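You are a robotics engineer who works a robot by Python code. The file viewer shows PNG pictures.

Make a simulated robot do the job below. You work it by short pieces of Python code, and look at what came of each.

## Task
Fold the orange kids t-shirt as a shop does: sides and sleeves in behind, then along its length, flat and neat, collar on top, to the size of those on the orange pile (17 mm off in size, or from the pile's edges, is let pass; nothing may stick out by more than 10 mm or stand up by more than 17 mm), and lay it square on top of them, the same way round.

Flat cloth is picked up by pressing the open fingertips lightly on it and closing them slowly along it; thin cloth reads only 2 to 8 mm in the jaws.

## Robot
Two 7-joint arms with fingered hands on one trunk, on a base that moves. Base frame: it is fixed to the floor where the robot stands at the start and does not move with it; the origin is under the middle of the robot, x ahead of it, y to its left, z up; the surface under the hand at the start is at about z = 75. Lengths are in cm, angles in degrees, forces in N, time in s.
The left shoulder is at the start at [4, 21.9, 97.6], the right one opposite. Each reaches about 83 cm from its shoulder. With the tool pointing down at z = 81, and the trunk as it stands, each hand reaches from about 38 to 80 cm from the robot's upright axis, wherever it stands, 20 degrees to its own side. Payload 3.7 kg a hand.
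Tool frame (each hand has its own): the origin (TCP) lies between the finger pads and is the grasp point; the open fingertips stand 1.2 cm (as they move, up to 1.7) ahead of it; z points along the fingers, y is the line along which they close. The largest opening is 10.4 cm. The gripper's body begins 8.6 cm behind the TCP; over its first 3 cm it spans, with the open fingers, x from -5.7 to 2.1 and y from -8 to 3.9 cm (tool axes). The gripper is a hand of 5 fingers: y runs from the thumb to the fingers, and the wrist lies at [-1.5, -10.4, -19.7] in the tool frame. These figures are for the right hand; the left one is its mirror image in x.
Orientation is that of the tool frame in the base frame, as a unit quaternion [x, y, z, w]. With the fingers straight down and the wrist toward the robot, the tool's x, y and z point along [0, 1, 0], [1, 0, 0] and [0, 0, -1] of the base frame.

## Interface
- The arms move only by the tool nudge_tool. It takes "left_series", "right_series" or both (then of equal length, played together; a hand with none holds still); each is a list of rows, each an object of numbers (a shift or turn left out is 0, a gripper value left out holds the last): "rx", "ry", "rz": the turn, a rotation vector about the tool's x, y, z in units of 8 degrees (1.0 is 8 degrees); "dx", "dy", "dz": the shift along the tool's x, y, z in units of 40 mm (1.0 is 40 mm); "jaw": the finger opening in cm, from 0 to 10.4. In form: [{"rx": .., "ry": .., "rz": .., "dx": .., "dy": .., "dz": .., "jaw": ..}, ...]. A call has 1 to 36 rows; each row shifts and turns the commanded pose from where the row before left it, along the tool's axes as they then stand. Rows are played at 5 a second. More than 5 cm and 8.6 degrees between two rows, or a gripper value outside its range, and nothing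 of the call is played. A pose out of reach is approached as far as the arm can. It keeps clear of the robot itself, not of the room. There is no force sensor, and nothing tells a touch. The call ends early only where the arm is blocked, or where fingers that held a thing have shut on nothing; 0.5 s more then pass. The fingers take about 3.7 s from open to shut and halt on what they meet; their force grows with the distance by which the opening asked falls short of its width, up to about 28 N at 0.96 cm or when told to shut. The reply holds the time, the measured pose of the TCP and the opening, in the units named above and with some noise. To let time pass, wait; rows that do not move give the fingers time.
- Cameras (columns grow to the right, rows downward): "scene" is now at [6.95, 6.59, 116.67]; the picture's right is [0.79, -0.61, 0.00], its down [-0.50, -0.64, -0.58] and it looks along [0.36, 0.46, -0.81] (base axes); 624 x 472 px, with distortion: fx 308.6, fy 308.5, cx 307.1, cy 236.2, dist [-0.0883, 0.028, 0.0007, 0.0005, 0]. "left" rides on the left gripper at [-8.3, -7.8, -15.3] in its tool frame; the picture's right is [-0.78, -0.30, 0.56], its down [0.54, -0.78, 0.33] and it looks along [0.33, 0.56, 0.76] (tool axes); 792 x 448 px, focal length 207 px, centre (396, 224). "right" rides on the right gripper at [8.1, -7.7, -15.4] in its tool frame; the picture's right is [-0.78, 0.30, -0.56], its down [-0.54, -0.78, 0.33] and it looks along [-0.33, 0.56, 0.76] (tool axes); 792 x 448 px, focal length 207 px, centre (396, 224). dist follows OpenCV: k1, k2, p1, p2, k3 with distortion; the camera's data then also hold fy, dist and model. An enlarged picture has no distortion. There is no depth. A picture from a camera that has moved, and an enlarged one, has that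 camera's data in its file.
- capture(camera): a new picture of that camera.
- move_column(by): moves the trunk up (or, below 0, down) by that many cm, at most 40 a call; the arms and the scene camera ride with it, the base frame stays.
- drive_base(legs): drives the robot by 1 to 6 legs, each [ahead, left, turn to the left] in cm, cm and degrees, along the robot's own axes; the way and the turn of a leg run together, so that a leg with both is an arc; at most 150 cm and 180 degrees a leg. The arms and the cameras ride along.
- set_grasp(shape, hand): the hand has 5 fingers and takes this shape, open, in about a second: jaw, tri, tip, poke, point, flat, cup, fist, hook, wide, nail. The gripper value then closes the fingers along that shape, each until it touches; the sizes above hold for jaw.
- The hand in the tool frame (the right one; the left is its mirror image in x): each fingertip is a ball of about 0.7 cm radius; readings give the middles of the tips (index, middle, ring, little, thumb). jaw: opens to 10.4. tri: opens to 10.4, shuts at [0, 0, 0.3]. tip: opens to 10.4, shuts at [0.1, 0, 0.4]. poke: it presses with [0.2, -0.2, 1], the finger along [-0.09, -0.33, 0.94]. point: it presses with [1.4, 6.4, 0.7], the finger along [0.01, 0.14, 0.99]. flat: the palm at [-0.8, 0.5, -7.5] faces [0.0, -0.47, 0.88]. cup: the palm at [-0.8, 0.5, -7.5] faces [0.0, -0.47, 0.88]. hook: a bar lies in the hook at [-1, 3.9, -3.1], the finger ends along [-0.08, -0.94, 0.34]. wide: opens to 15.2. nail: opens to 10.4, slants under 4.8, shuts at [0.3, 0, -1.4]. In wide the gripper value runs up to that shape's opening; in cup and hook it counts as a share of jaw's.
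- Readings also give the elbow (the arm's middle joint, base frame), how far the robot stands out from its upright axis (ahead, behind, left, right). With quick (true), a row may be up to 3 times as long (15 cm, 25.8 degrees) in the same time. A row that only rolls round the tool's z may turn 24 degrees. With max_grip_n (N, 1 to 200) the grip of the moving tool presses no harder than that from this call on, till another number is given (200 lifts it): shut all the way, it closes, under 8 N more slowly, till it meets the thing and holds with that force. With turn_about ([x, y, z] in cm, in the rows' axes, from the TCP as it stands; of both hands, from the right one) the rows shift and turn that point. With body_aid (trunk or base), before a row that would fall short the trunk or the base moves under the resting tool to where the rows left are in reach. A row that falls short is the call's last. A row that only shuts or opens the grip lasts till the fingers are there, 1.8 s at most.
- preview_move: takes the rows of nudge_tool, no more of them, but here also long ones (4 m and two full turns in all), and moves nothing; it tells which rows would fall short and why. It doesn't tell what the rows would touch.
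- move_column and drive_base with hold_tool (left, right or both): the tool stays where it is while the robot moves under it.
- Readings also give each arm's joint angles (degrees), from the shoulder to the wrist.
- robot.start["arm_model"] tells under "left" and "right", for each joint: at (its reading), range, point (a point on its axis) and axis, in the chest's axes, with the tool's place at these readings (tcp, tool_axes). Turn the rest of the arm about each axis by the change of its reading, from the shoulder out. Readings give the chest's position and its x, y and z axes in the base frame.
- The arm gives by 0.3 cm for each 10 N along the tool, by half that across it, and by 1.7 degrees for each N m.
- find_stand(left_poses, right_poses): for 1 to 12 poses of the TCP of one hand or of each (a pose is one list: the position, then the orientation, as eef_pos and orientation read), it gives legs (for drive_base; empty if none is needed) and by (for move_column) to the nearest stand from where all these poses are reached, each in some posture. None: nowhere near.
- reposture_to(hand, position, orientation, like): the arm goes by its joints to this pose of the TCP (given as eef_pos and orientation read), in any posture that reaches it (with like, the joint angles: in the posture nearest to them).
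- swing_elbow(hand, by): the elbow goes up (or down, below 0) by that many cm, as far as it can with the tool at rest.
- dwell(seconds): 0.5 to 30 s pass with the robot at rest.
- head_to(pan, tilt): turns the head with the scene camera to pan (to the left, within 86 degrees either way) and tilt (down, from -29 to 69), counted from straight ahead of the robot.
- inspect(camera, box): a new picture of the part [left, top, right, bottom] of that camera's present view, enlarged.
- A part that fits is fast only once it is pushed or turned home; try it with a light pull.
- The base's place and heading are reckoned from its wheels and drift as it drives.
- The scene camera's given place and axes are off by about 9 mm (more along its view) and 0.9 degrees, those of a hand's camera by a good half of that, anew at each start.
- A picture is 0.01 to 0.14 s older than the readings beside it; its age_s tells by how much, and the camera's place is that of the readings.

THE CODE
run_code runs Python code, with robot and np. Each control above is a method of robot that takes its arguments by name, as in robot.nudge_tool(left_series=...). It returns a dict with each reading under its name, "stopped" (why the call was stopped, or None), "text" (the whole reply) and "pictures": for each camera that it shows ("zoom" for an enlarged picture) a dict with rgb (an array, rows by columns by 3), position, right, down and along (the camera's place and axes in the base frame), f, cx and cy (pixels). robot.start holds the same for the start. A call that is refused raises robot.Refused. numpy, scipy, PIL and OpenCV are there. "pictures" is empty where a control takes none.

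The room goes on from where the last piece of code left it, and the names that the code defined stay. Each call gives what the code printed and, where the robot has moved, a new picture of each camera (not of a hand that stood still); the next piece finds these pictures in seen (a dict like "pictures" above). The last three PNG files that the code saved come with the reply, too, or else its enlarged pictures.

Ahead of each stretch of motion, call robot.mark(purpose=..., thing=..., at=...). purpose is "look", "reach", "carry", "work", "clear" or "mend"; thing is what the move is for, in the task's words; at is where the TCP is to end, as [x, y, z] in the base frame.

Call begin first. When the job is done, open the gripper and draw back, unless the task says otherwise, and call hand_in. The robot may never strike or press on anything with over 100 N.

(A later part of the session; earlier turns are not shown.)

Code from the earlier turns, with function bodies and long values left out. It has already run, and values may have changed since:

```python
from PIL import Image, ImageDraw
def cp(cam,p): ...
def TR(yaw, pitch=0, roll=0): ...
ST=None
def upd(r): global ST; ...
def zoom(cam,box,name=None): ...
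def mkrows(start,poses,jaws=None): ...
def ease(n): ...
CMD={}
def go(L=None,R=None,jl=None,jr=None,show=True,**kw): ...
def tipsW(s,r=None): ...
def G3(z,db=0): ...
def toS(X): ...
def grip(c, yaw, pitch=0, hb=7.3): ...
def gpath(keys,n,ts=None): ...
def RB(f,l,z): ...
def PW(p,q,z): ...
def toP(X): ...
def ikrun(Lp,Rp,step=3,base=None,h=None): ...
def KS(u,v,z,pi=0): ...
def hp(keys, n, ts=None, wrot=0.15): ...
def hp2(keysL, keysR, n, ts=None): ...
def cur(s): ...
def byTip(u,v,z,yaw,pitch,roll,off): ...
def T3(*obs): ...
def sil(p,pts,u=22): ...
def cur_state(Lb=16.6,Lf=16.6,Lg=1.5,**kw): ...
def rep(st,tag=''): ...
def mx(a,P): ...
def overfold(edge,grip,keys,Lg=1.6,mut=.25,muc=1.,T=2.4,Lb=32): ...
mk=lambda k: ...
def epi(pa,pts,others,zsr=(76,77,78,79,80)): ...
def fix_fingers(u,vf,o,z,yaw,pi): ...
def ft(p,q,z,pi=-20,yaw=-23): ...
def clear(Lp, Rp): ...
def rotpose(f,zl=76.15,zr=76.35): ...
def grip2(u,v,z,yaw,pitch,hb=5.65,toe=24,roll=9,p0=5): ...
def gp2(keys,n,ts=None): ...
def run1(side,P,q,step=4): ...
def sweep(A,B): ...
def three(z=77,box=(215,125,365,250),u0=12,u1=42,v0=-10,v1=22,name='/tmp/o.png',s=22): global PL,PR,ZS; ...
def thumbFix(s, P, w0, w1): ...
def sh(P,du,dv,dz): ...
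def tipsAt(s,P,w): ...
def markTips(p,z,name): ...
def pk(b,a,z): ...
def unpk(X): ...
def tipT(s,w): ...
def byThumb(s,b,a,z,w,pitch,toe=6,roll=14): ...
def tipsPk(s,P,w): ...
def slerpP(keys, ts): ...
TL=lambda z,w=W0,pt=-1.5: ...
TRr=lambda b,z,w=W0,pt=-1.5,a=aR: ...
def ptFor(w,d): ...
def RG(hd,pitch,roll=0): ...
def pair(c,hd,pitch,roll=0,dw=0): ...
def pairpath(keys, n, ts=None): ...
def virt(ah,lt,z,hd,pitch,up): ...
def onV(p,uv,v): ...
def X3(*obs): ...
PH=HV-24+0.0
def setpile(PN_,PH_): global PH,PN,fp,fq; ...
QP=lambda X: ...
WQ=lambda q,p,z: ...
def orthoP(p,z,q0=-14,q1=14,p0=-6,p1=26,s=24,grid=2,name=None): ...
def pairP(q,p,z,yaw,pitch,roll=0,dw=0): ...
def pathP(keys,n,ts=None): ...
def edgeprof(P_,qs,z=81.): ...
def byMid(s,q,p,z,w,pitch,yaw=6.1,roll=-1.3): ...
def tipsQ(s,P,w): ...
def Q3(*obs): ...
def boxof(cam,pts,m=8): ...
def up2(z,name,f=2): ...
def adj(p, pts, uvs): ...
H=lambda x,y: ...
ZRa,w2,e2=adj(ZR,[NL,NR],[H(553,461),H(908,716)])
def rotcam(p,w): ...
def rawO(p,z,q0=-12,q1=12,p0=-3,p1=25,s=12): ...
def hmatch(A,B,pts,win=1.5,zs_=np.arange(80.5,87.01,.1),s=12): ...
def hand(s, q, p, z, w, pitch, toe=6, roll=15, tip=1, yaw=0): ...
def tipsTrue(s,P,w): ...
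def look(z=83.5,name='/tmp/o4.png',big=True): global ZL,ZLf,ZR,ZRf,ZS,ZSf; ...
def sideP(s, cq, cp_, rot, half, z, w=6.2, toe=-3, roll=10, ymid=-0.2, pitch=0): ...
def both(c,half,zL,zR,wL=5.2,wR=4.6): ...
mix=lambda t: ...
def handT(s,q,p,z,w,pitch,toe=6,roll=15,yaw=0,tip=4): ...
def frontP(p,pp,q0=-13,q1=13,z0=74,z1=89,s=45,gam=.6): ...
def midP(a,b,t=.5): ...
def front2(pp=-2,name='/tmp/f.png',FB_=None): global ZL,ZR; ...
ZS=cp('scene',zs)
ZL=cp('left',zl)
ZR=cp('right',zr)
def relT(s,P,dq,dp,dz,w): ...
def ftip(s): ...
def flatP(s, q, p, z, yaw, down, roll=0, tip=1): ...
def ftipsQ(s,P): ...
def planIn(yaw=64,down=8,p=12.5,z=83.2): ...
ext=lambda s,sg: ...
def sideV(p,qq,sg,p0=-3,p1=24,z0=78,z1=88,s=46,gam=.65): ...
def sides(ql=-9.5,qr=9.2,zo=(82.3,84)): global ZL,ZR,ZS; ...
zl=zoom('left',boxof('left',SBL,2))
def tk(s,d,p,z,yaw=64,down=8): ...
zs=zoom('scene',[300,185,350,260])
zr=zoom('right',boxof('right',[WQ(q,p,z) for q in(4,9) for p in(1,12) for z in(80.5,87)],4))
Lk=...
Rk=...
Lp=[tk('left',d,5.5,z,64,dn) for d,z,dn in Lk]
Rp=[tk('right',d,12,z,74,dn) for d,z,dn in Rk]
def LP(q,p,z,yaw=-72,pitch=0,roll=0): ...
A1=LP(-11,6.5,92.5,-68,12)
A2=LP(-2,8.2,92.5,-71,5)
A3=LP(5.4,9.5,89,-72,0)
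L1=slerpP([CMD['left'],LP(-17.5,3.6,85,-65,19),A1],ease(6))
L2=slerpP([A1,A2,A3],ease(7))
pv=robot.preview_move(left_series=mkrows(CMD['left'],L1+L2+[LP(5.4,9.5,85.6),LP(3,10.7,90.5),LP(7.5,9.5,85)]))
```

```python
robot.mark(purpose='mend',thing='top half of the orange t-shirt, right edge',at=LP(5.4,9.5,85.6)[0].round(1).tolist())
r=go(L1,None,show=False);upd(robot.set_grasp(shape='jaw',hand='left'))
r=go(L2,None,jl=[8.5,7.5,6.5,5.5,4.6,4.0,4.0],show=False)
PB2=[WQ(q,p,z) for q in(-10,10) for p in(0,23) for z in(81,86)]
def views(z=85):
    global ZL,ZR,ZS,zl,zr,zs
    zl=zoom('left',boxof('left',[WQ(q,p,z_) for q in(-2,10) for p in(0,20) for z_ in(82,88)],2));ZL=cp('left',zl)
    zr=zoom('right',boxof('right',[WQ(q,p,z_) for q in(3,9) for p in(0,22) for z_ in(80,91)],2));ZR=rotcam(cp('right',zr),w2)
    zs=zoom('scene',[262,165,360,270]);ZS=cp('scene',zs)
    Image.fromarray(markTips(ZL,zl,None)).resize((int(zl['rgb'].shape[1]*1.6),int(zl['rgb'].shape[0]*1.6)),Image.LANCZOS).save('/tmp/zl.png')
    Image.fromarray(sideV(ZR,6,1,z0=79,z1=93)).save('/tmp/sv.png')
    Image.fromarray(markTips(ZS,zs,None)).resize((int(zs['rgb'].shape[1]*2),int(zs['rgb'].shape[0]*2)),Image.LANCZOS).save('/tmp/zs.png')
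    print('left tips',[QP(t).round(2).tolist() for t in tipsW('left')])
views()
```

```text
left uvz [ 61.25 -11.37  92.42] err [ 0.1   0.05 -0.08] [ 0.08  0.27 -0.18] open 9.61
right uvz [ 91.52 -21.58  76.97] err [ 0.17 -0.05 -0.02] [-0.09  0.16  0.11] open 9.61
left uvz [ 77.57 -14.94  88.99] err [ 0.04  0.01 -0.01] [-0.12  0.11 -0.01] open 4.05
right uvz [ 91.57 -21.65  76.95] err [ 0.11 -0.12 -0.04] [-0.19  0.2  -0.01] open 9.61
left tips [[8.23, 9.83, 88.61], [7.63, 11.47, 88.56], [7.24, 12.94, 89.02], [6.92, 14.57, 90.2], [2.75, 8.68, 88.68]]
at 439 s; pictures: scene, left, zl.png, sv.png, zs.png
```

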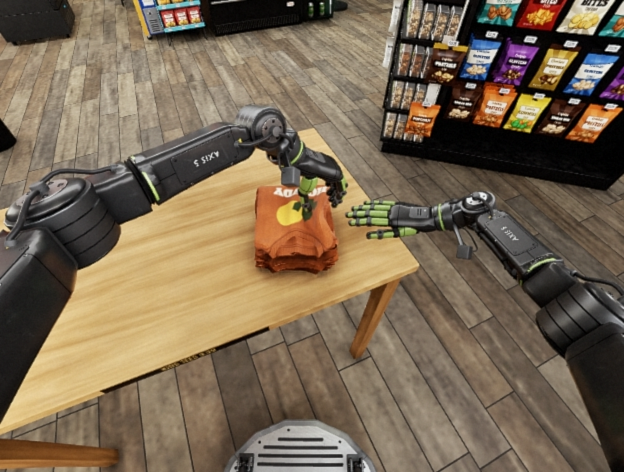

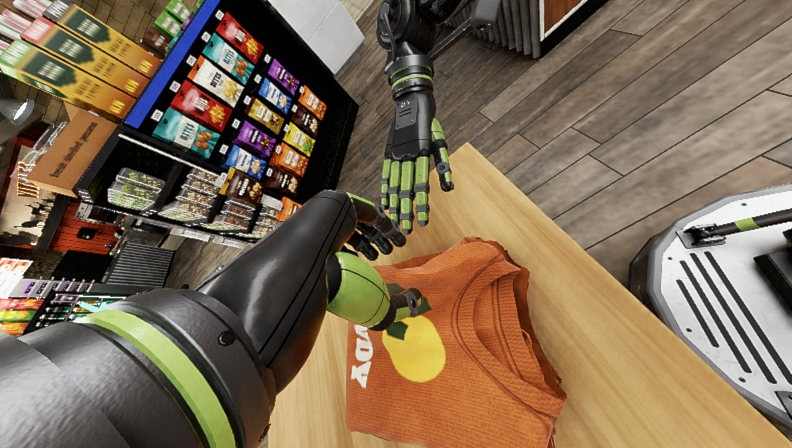

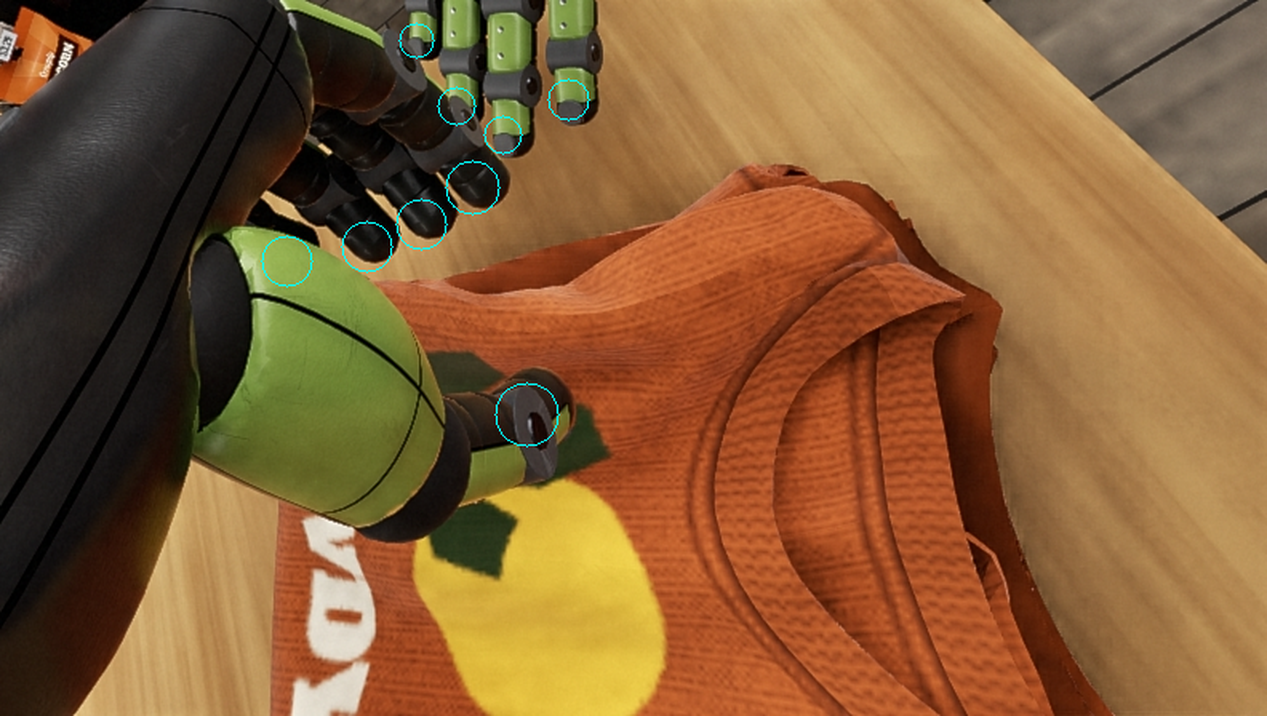

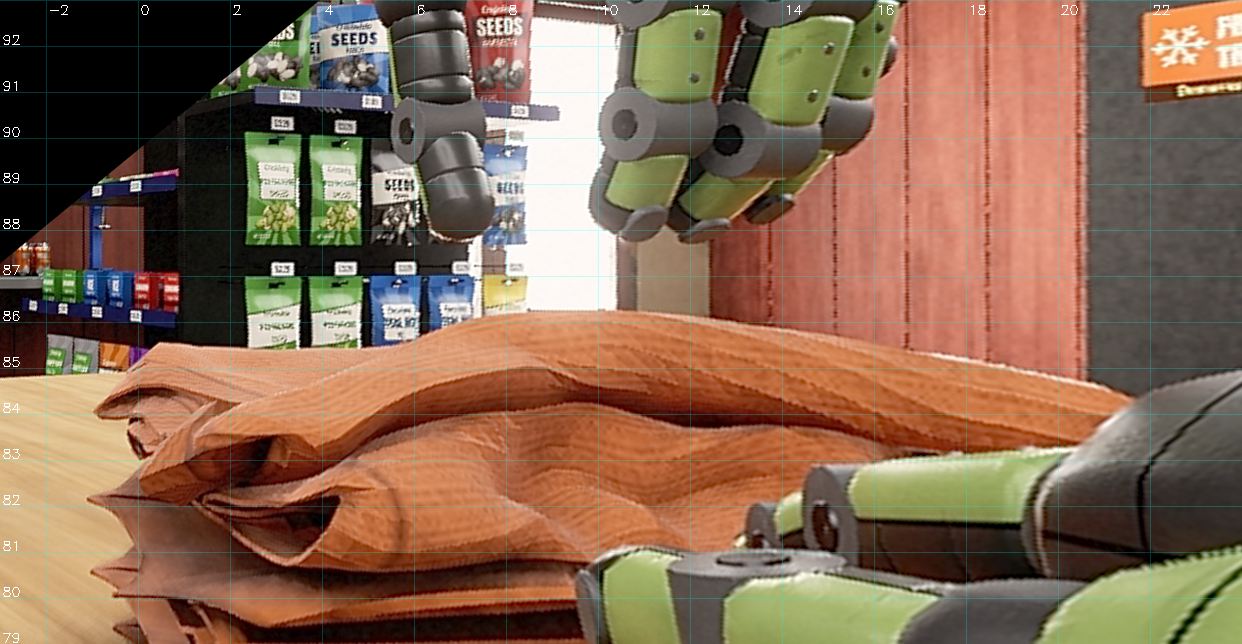

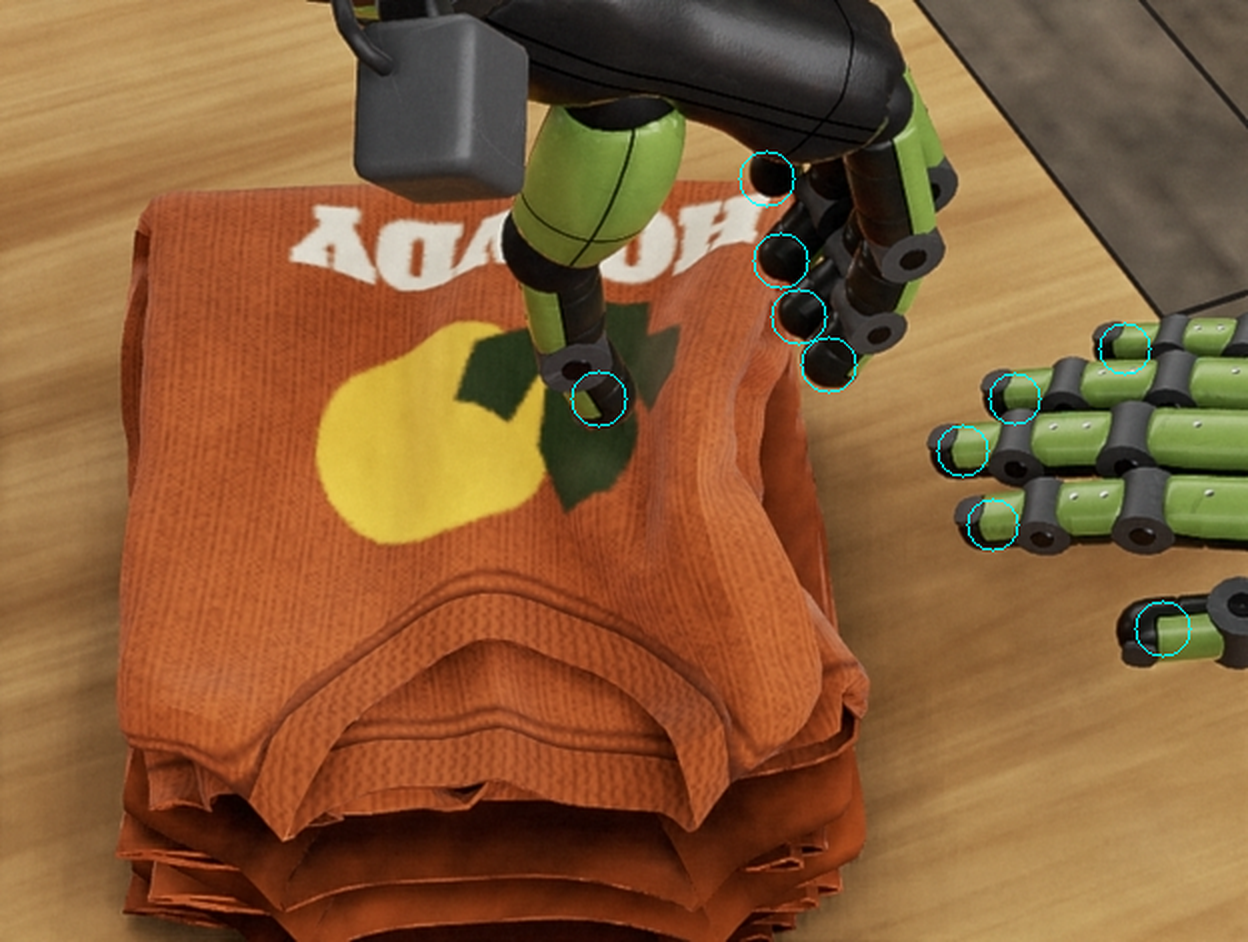

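```python
Lp=[LP(5.3,9.4,87.8),LP(5.2,9.3,86.5),LP(5.15,9.3,85.8),LP(5.15,9.3,85.55)]+[LP(5.15,9.3,85.55)]
r=go(Lp,None,jl=[4,3.8,3.6,3.4,0],show=False,max_grip_n=6)
views()
```

```text
left uvz [ 77.26 -15.02  85.62] err [0.04 0.02 0.07] [-0.24  0.1  -0.01] open 0.0
right uvz [ 91.56 -21.65  76.95] err [ 0.11 -0.11 -0.04] [-0.09  0.16  0.11] open 9.61
left tips [[5.9, 8.94, 85.14], [5.13, 10.54, 85.02], [4.19, 11.89, 85.54], [3.96, 13.46, 86.86], [4.24, 9.05, 85.18]]
at 443 s; pictures: scene, left, zl.png, sv.png, zs.png
```

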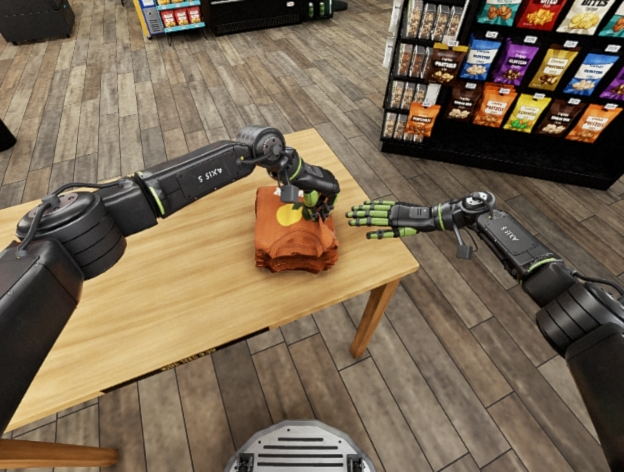

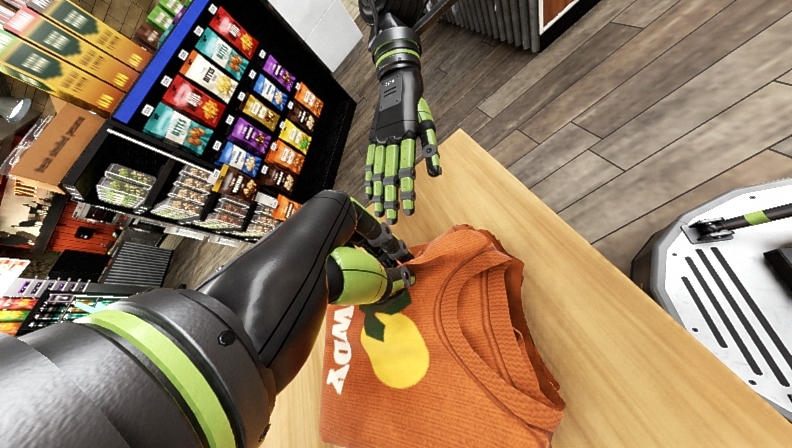

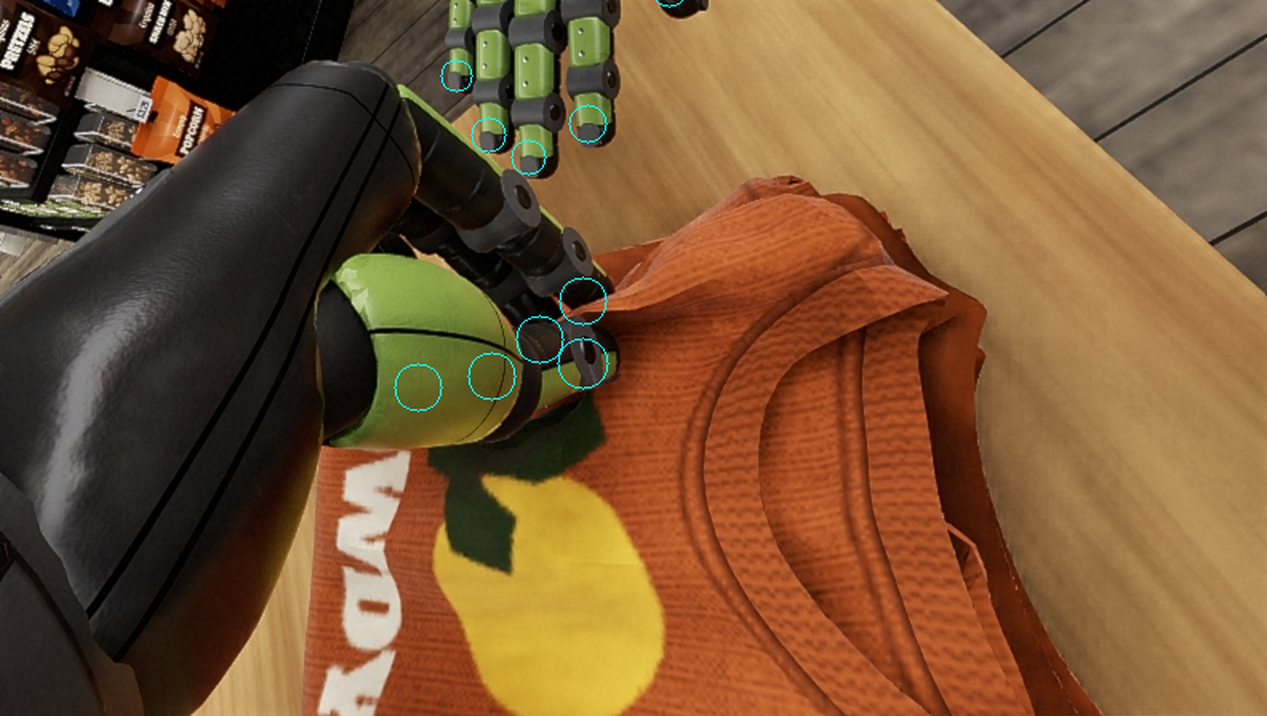

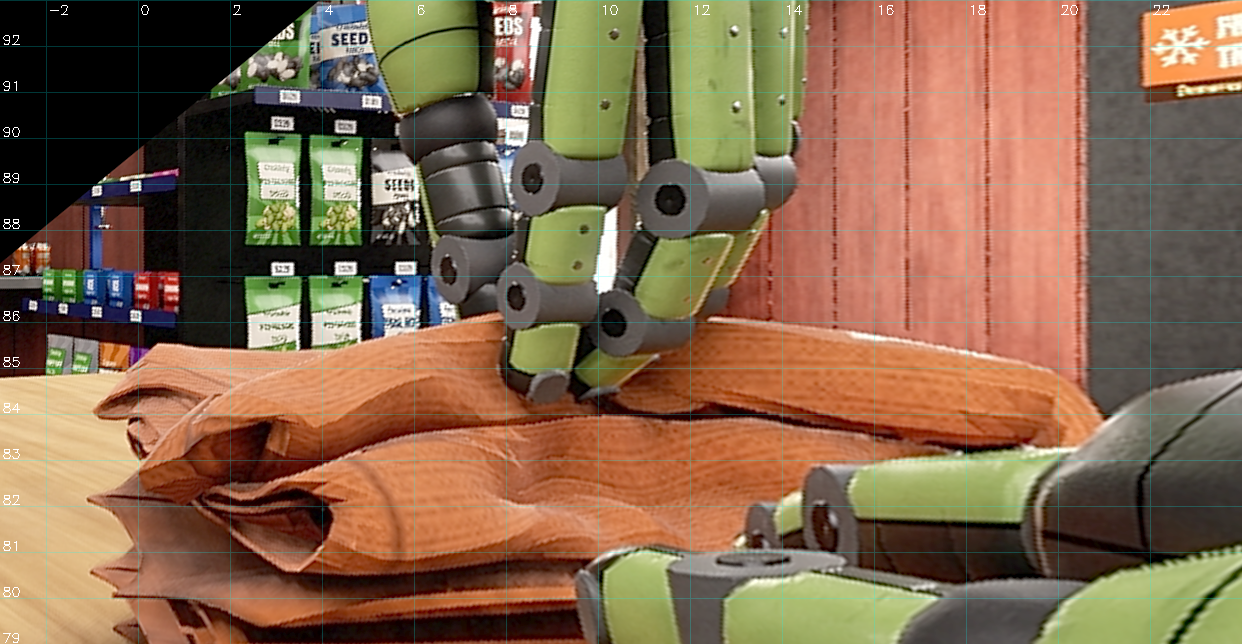

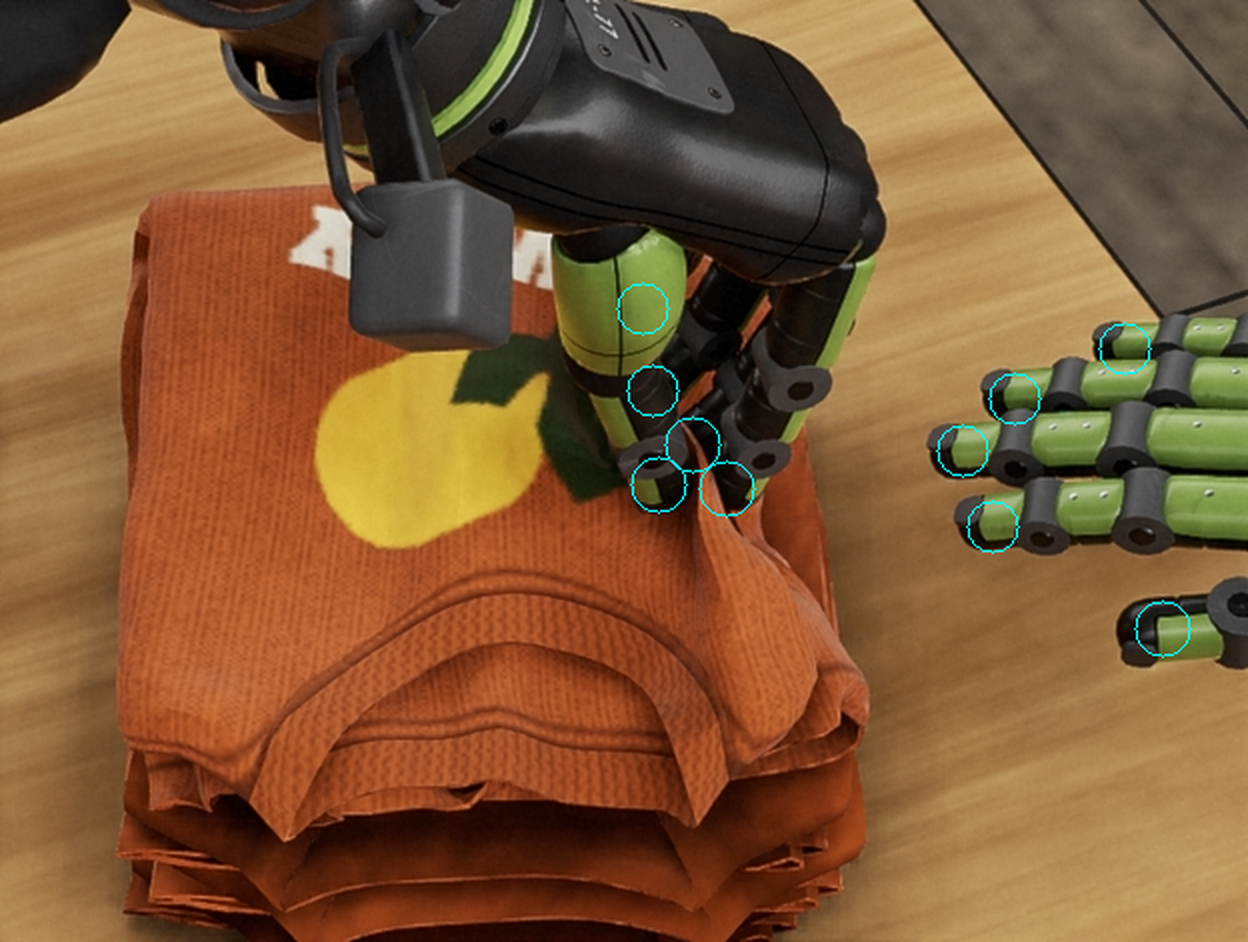

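```python
Lp=[LP(5.15,9.3,85.7),LP(5.1,9.35,86.0),LP(5.0,9.45,86.6),LP(4.75,9.6,87.4),LP(4.35,9.85,88.3),LP(3.85,10.1,89.1),LP(3.4,10.3,89.6),LP(3.2,10.35,89.8)]
Rp=[tk('right',d,p,z,74,dn) for d,p,z,dn in[(11.2,11.8,83.5,6),(9.6,11.6,83.6,6),(8.4,11.5,83.45,6),(7.8,11.5,83.0,5),(7.7,11.5,82.85,5),(7.7,11.5,82.85,5),(7.7,11.5,82.85,5),(7.7,11.5,82.85,5)]]
robot.mark(purpose='mend',thing='right side fold of the orange t-shirt',at=Rp[-1][0].round(1).tolist())
r=go(Lp,Rp,show=False);views()
```

```text
left uvz [ 75.83 -13.32  89.81] err [0.03 0.04 0.01] [-0.12  0.11 -0.01] open 0.0
right uvz [ 86.94 -20.27  76.34] err [ 0.11  0.   -0.04] [ 0.02 -0.24  0.11] open 9.61
left tips [[3.93, 9.97, 89.33], [3.16, 11.57, 89.21], [2.22, 12.92, 89.73], [1.99, 14.49, 91.05], [2.27, 10.08, 89.37]]
at 445 s; pictures: scene, right, left, zl.png, sv.png, zs.png
```

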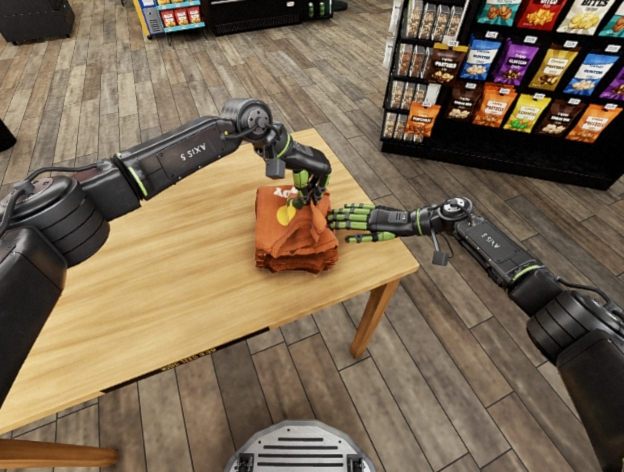

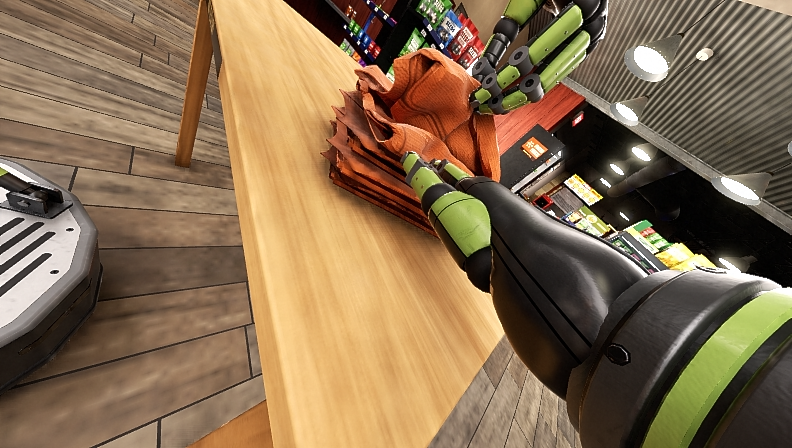

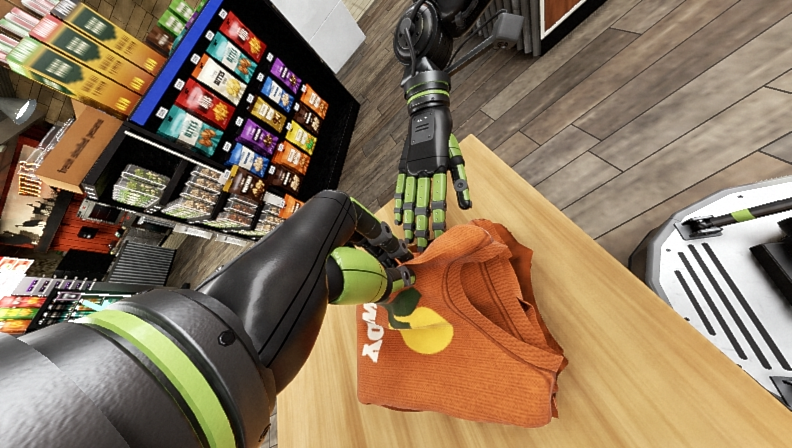

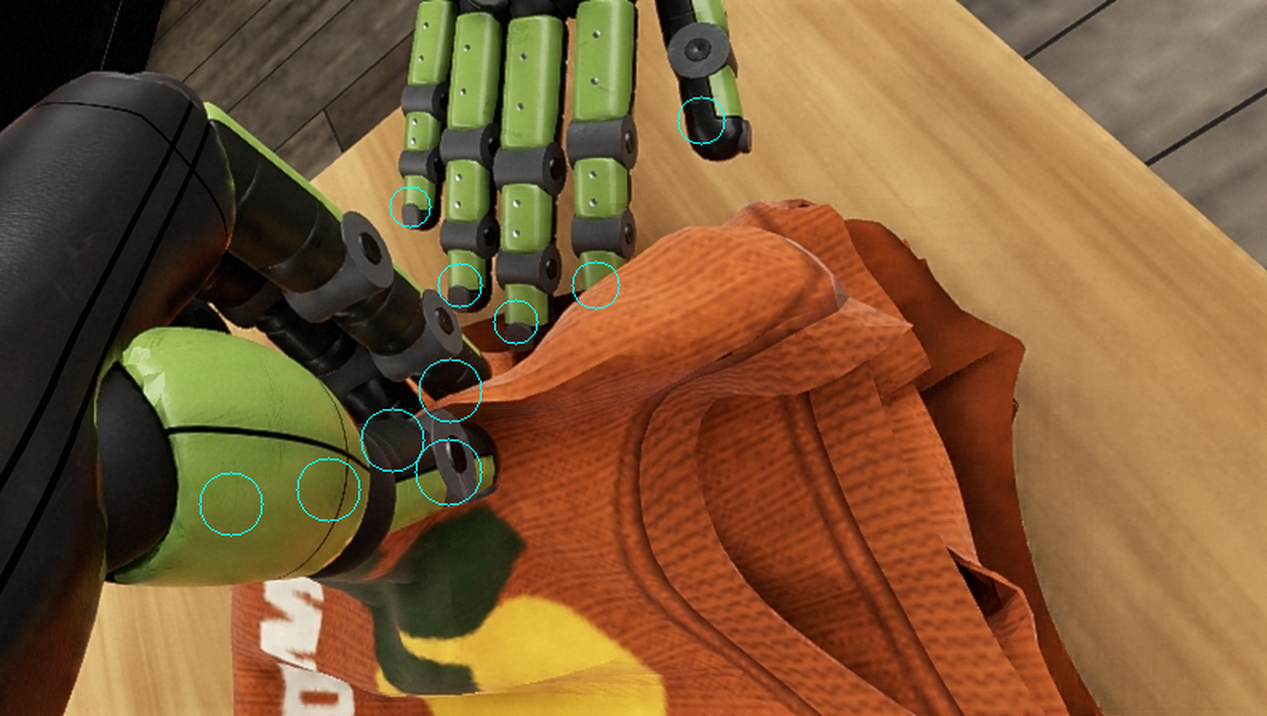

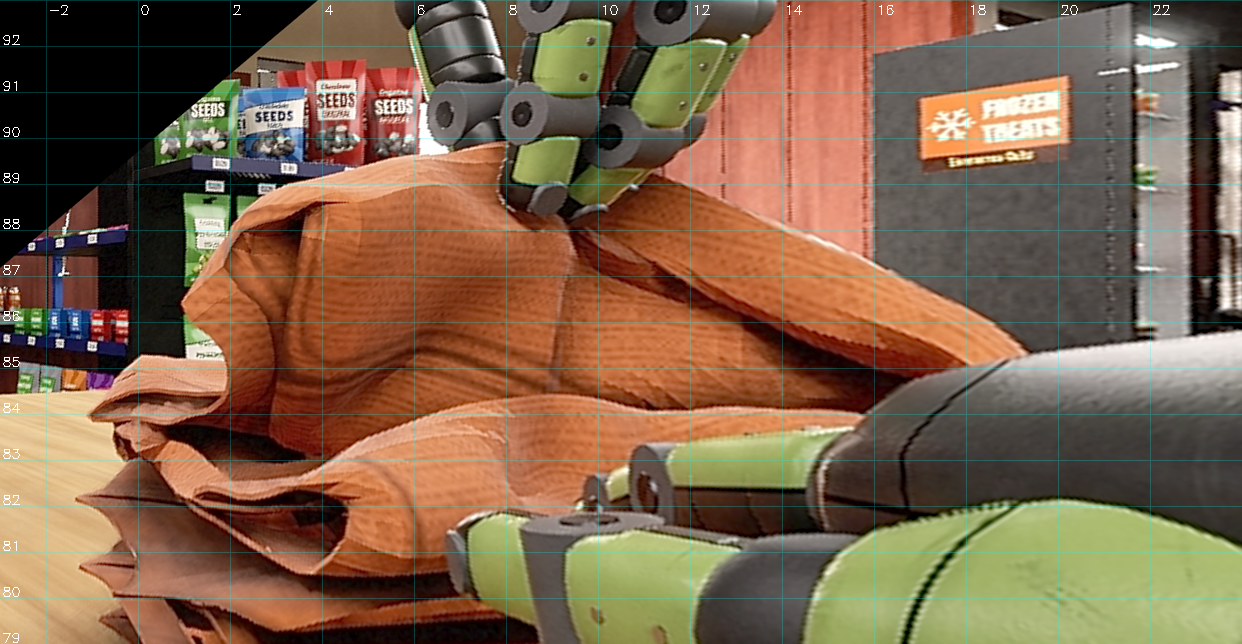

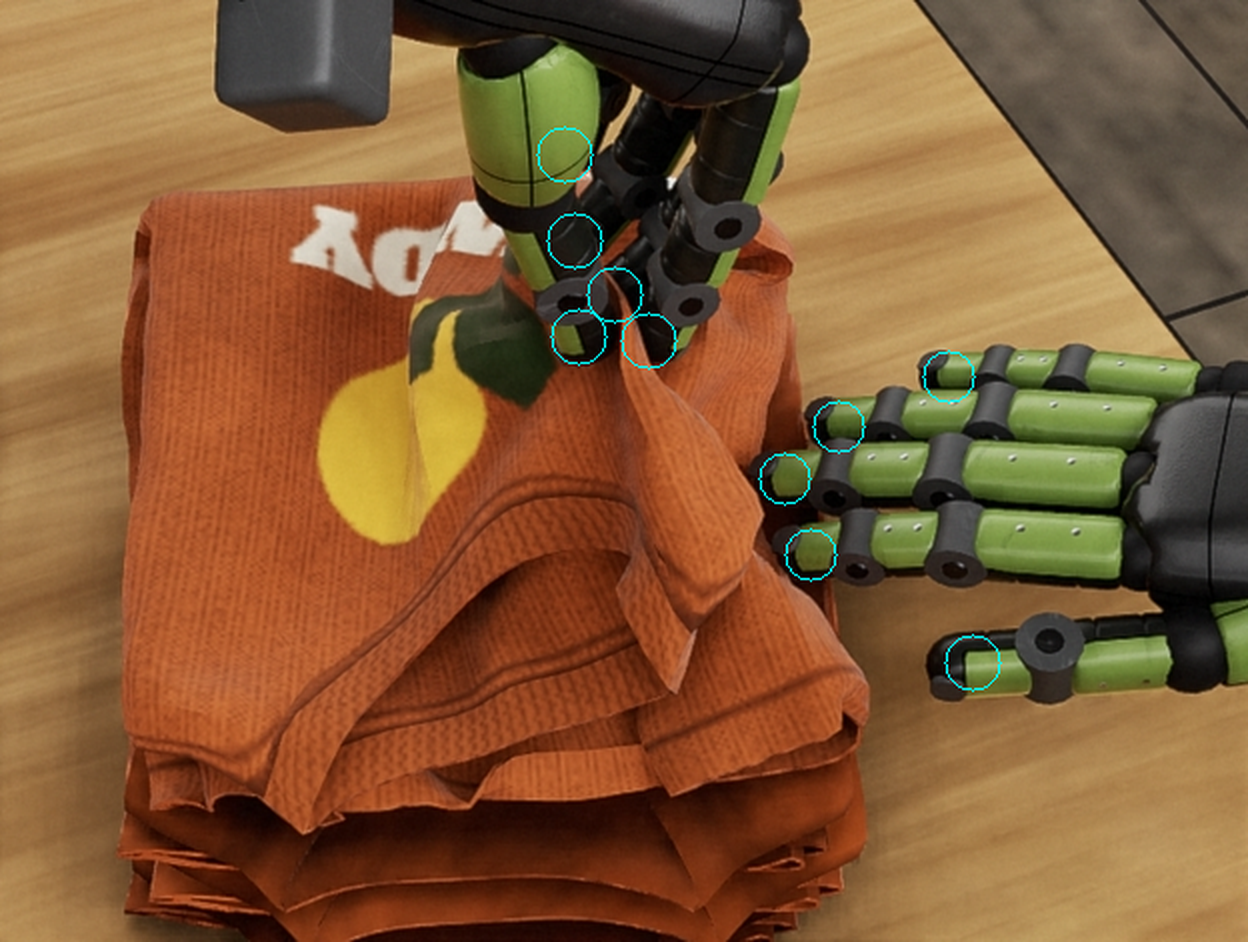

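```python
z1_=zoom('right',boxof('right',[WQ(q,p,z) for q in(0,9) for p in(1,13) for z in(81,87)],2));up2(z1_,'/tmp/zr.png',1.8)
z2_=zoom('scene',[290,195,345,262]);Z2=cp('scene',z2_)
Image.fromarray(np.hstack([orthoP(Z2,z,q0=-2,q1=12,p0=-2,p1=25,s=38,grid=1) for z in(81.8,84)])).save('/tmp/o4.png')
```

```text
at 447 s; pictures: zr.png, o4.png
```

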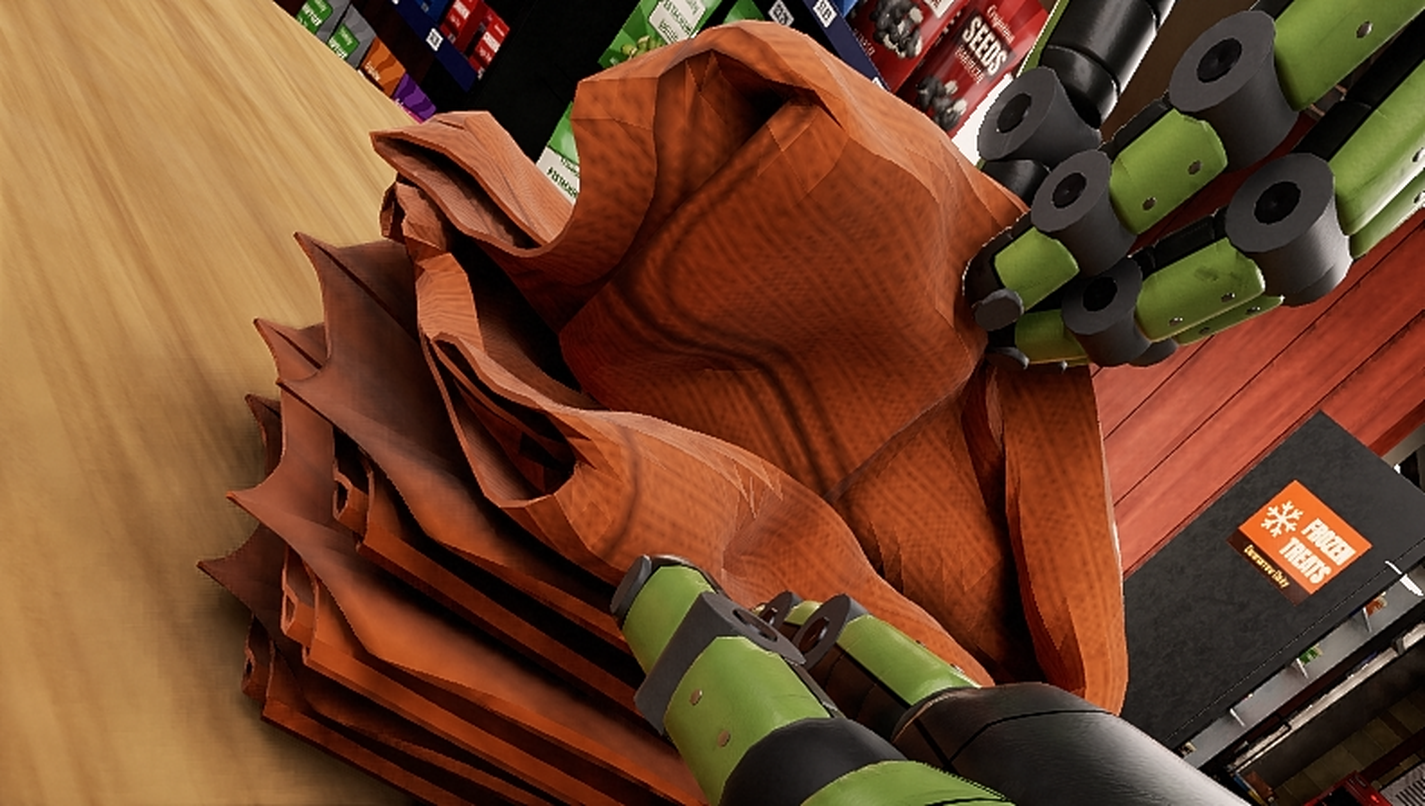

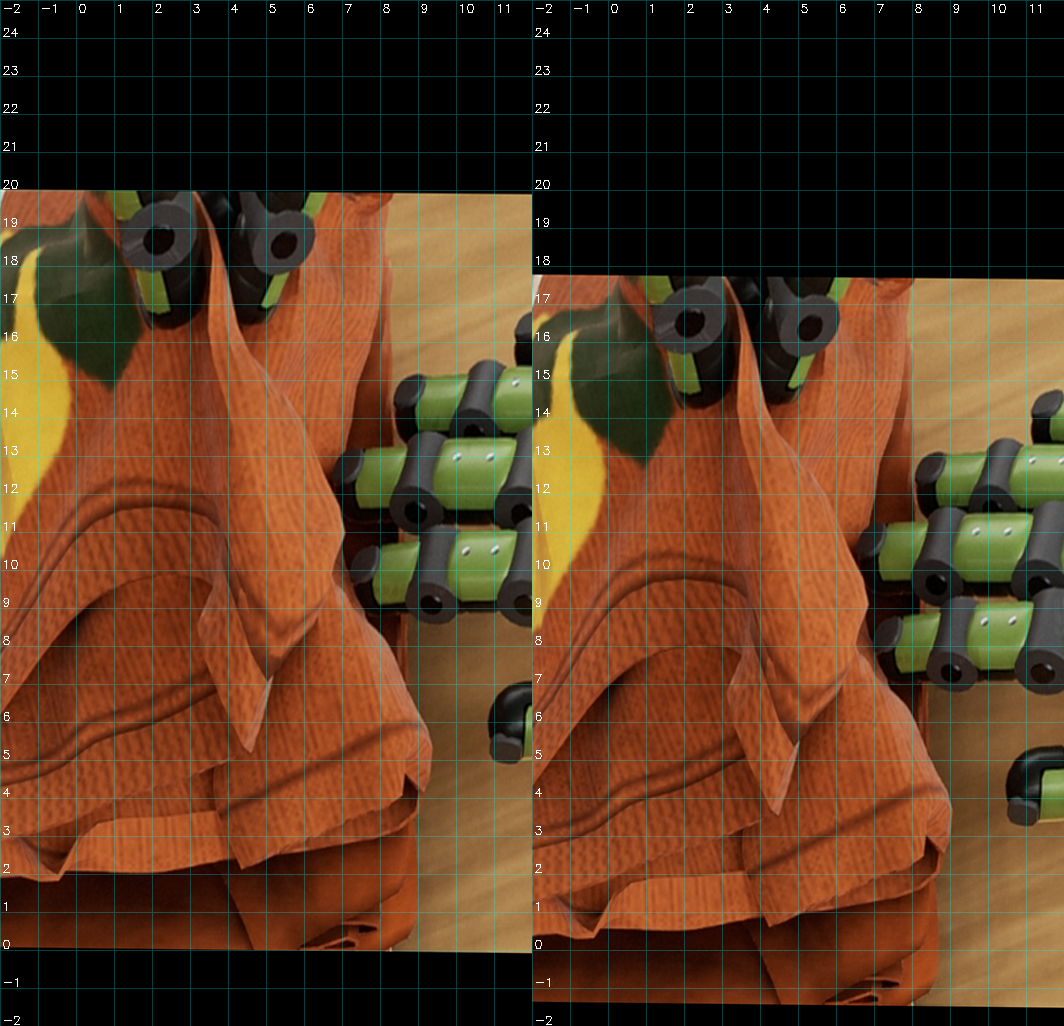

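```python
Lp=slerpP([CMD['left'],LP(2.7,11.4,90.5),LP(2.2,12.3,91.0)],ease(4));Lp+=[Lp[-1]]*7
Rk=[(8.0,83.4,72,5),(8.0,84.05,70,6),(7.55,84.45,68,6),(7.0,84.55,68,6),(6.5,84.45,68,6),(6.0,84.2,68,6),(5.55,83.85,68,6),(5.15,83.45,68,5),(4.8,83.1,68,5),(4.45,82.9,68,4),(4.1,82.85,68,4)]
Rp=[tk('right',d,11.8,z,y,dn) for d,z,y,dn in Rk]
r=go(Lp,Rp,show=False)
def rv():
    global Z2
    z1_=zoom('right',boxof('right',[WQ(q,p,z) for q in(0,9) for p in(1,13) for z in(81,87)],2));up2(z1_,'/tmp/zr.png',1.5)
    z2_=zoom('scene',[240,172,352,275]);Z2=cp('scene',z2_)
    Image.fromarray(np.hstack([orthoP(Z2,z,q0=-12,q1=13,p0=-2,p1=25,s=34,grid=1) for z in(82.3,84)])).save('/tmp/o4.png')
rv()
```

```text
left uvz [ 75.67 -11.17  91.01] err [-0.01  0.02  0.01] [-0.12  0.11 -0.01] open 0.0
right uvz [ 82.96 -19.16  76.36] err [ 0.13 -0.01  0.13] [ 0.55 -0.27 -0.2 ] open 9.61
at 450 s; pictures: scene, right, left, zr.png, o4.png
```

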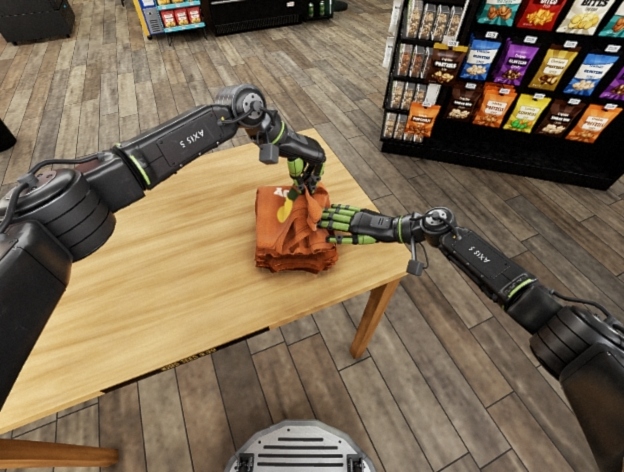

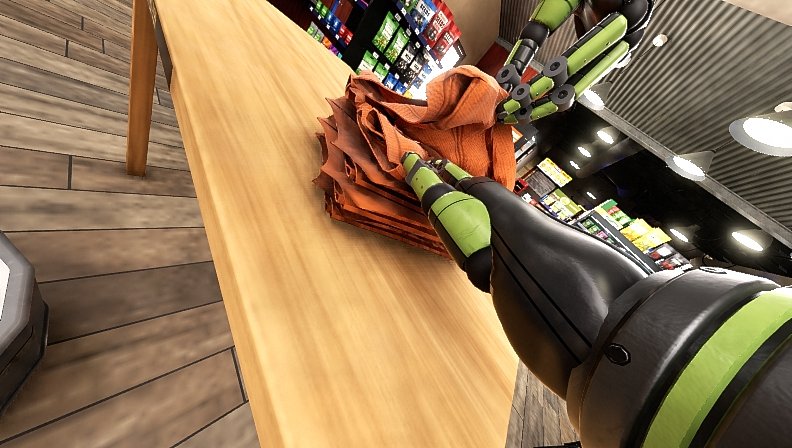

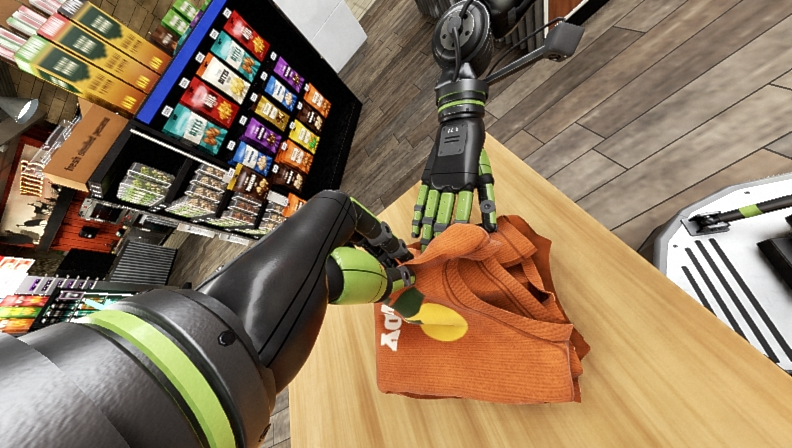

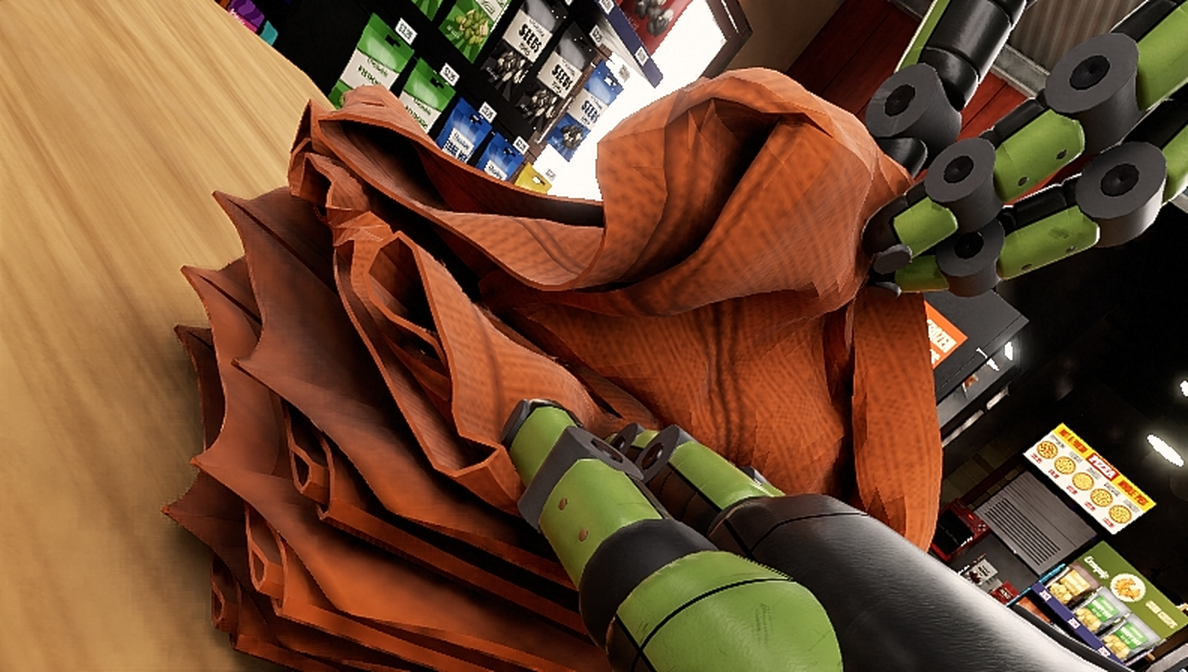

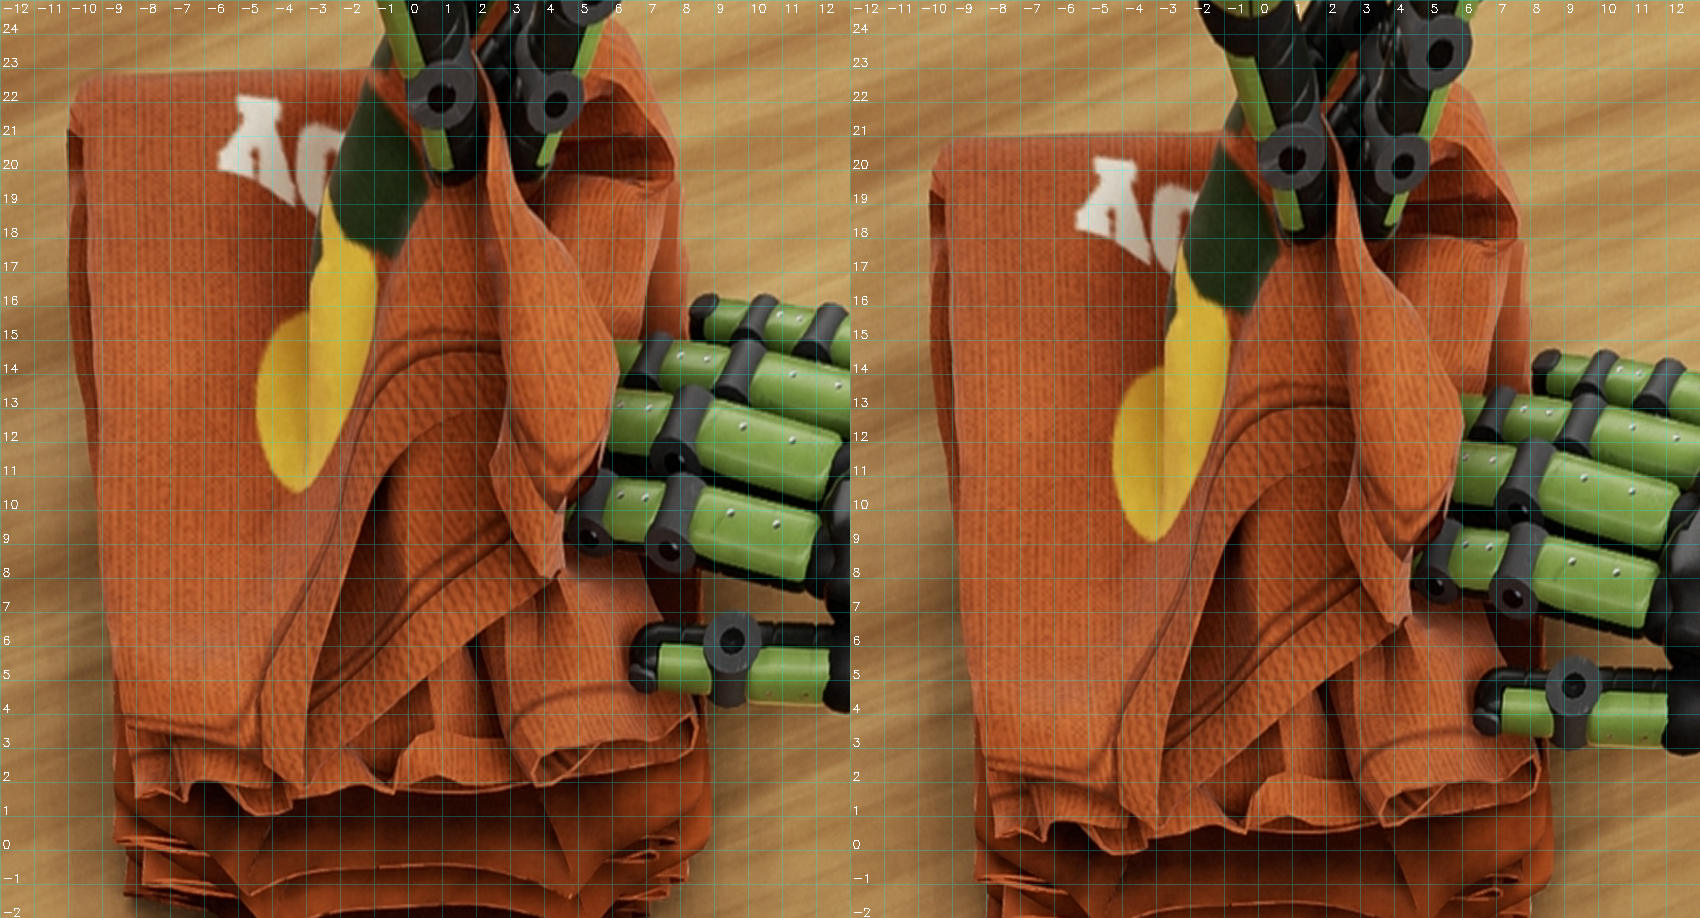

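```python
Rk=[(4.4,82.8,66,4),(4.8,82.8,63,4),(5.2,82.8,60,4),(5.4,82.8,59,4),(5.45,83.4,59,5),(5.7,84.1,60,6),(6.8,84.5,62,7),(8.4,84.6,65,7),(10,84.5,68,7)]
Rp=[tk('right',d,11.8,z,y,dn) for d,z,y,dn in Rk]
print([ftipsQ('right',P)[4].round(1).tolist() for P in Rp])
r=go(None,Rp,show=False);rv()
zr=zoom('right',boxof('right',[WQ(q,p,z_) for q in(3,9) for p in(0,22) for z_ in(80,91)],2));ZR=rotcam(cp('right',zr),w2);Image.fromarray(sideV(ZR,7.5,1,z0=79,z1=93)).save('/tmp/sv.png')
```

```text
[[7.6, 4.9, 82.7], [7.6, 4.7, 82.7], [7.6, 4.6, 82.7], [7.7, 4.6, 82.7], [7.7, 4.6, 83.4], [8.1, 4.6, 84.2], [9.4, 4.7, 84.7], [11.4, 4.8, 84.8], [13.4, 5.0, 84.7]]
left uvz [ 75.69 -11.16  91.01] err [0.01 0.01 0.01] [-0.12  0.11 -0.01] open 0.0
right uvz [ 88.6  -21.7   78.32] err [ 0.06  0.01 -0.03] [0.21 0.   0.11] open 0.0
at 454 s; pictures: scene, right, zr.png, o4.png, sv.png
```

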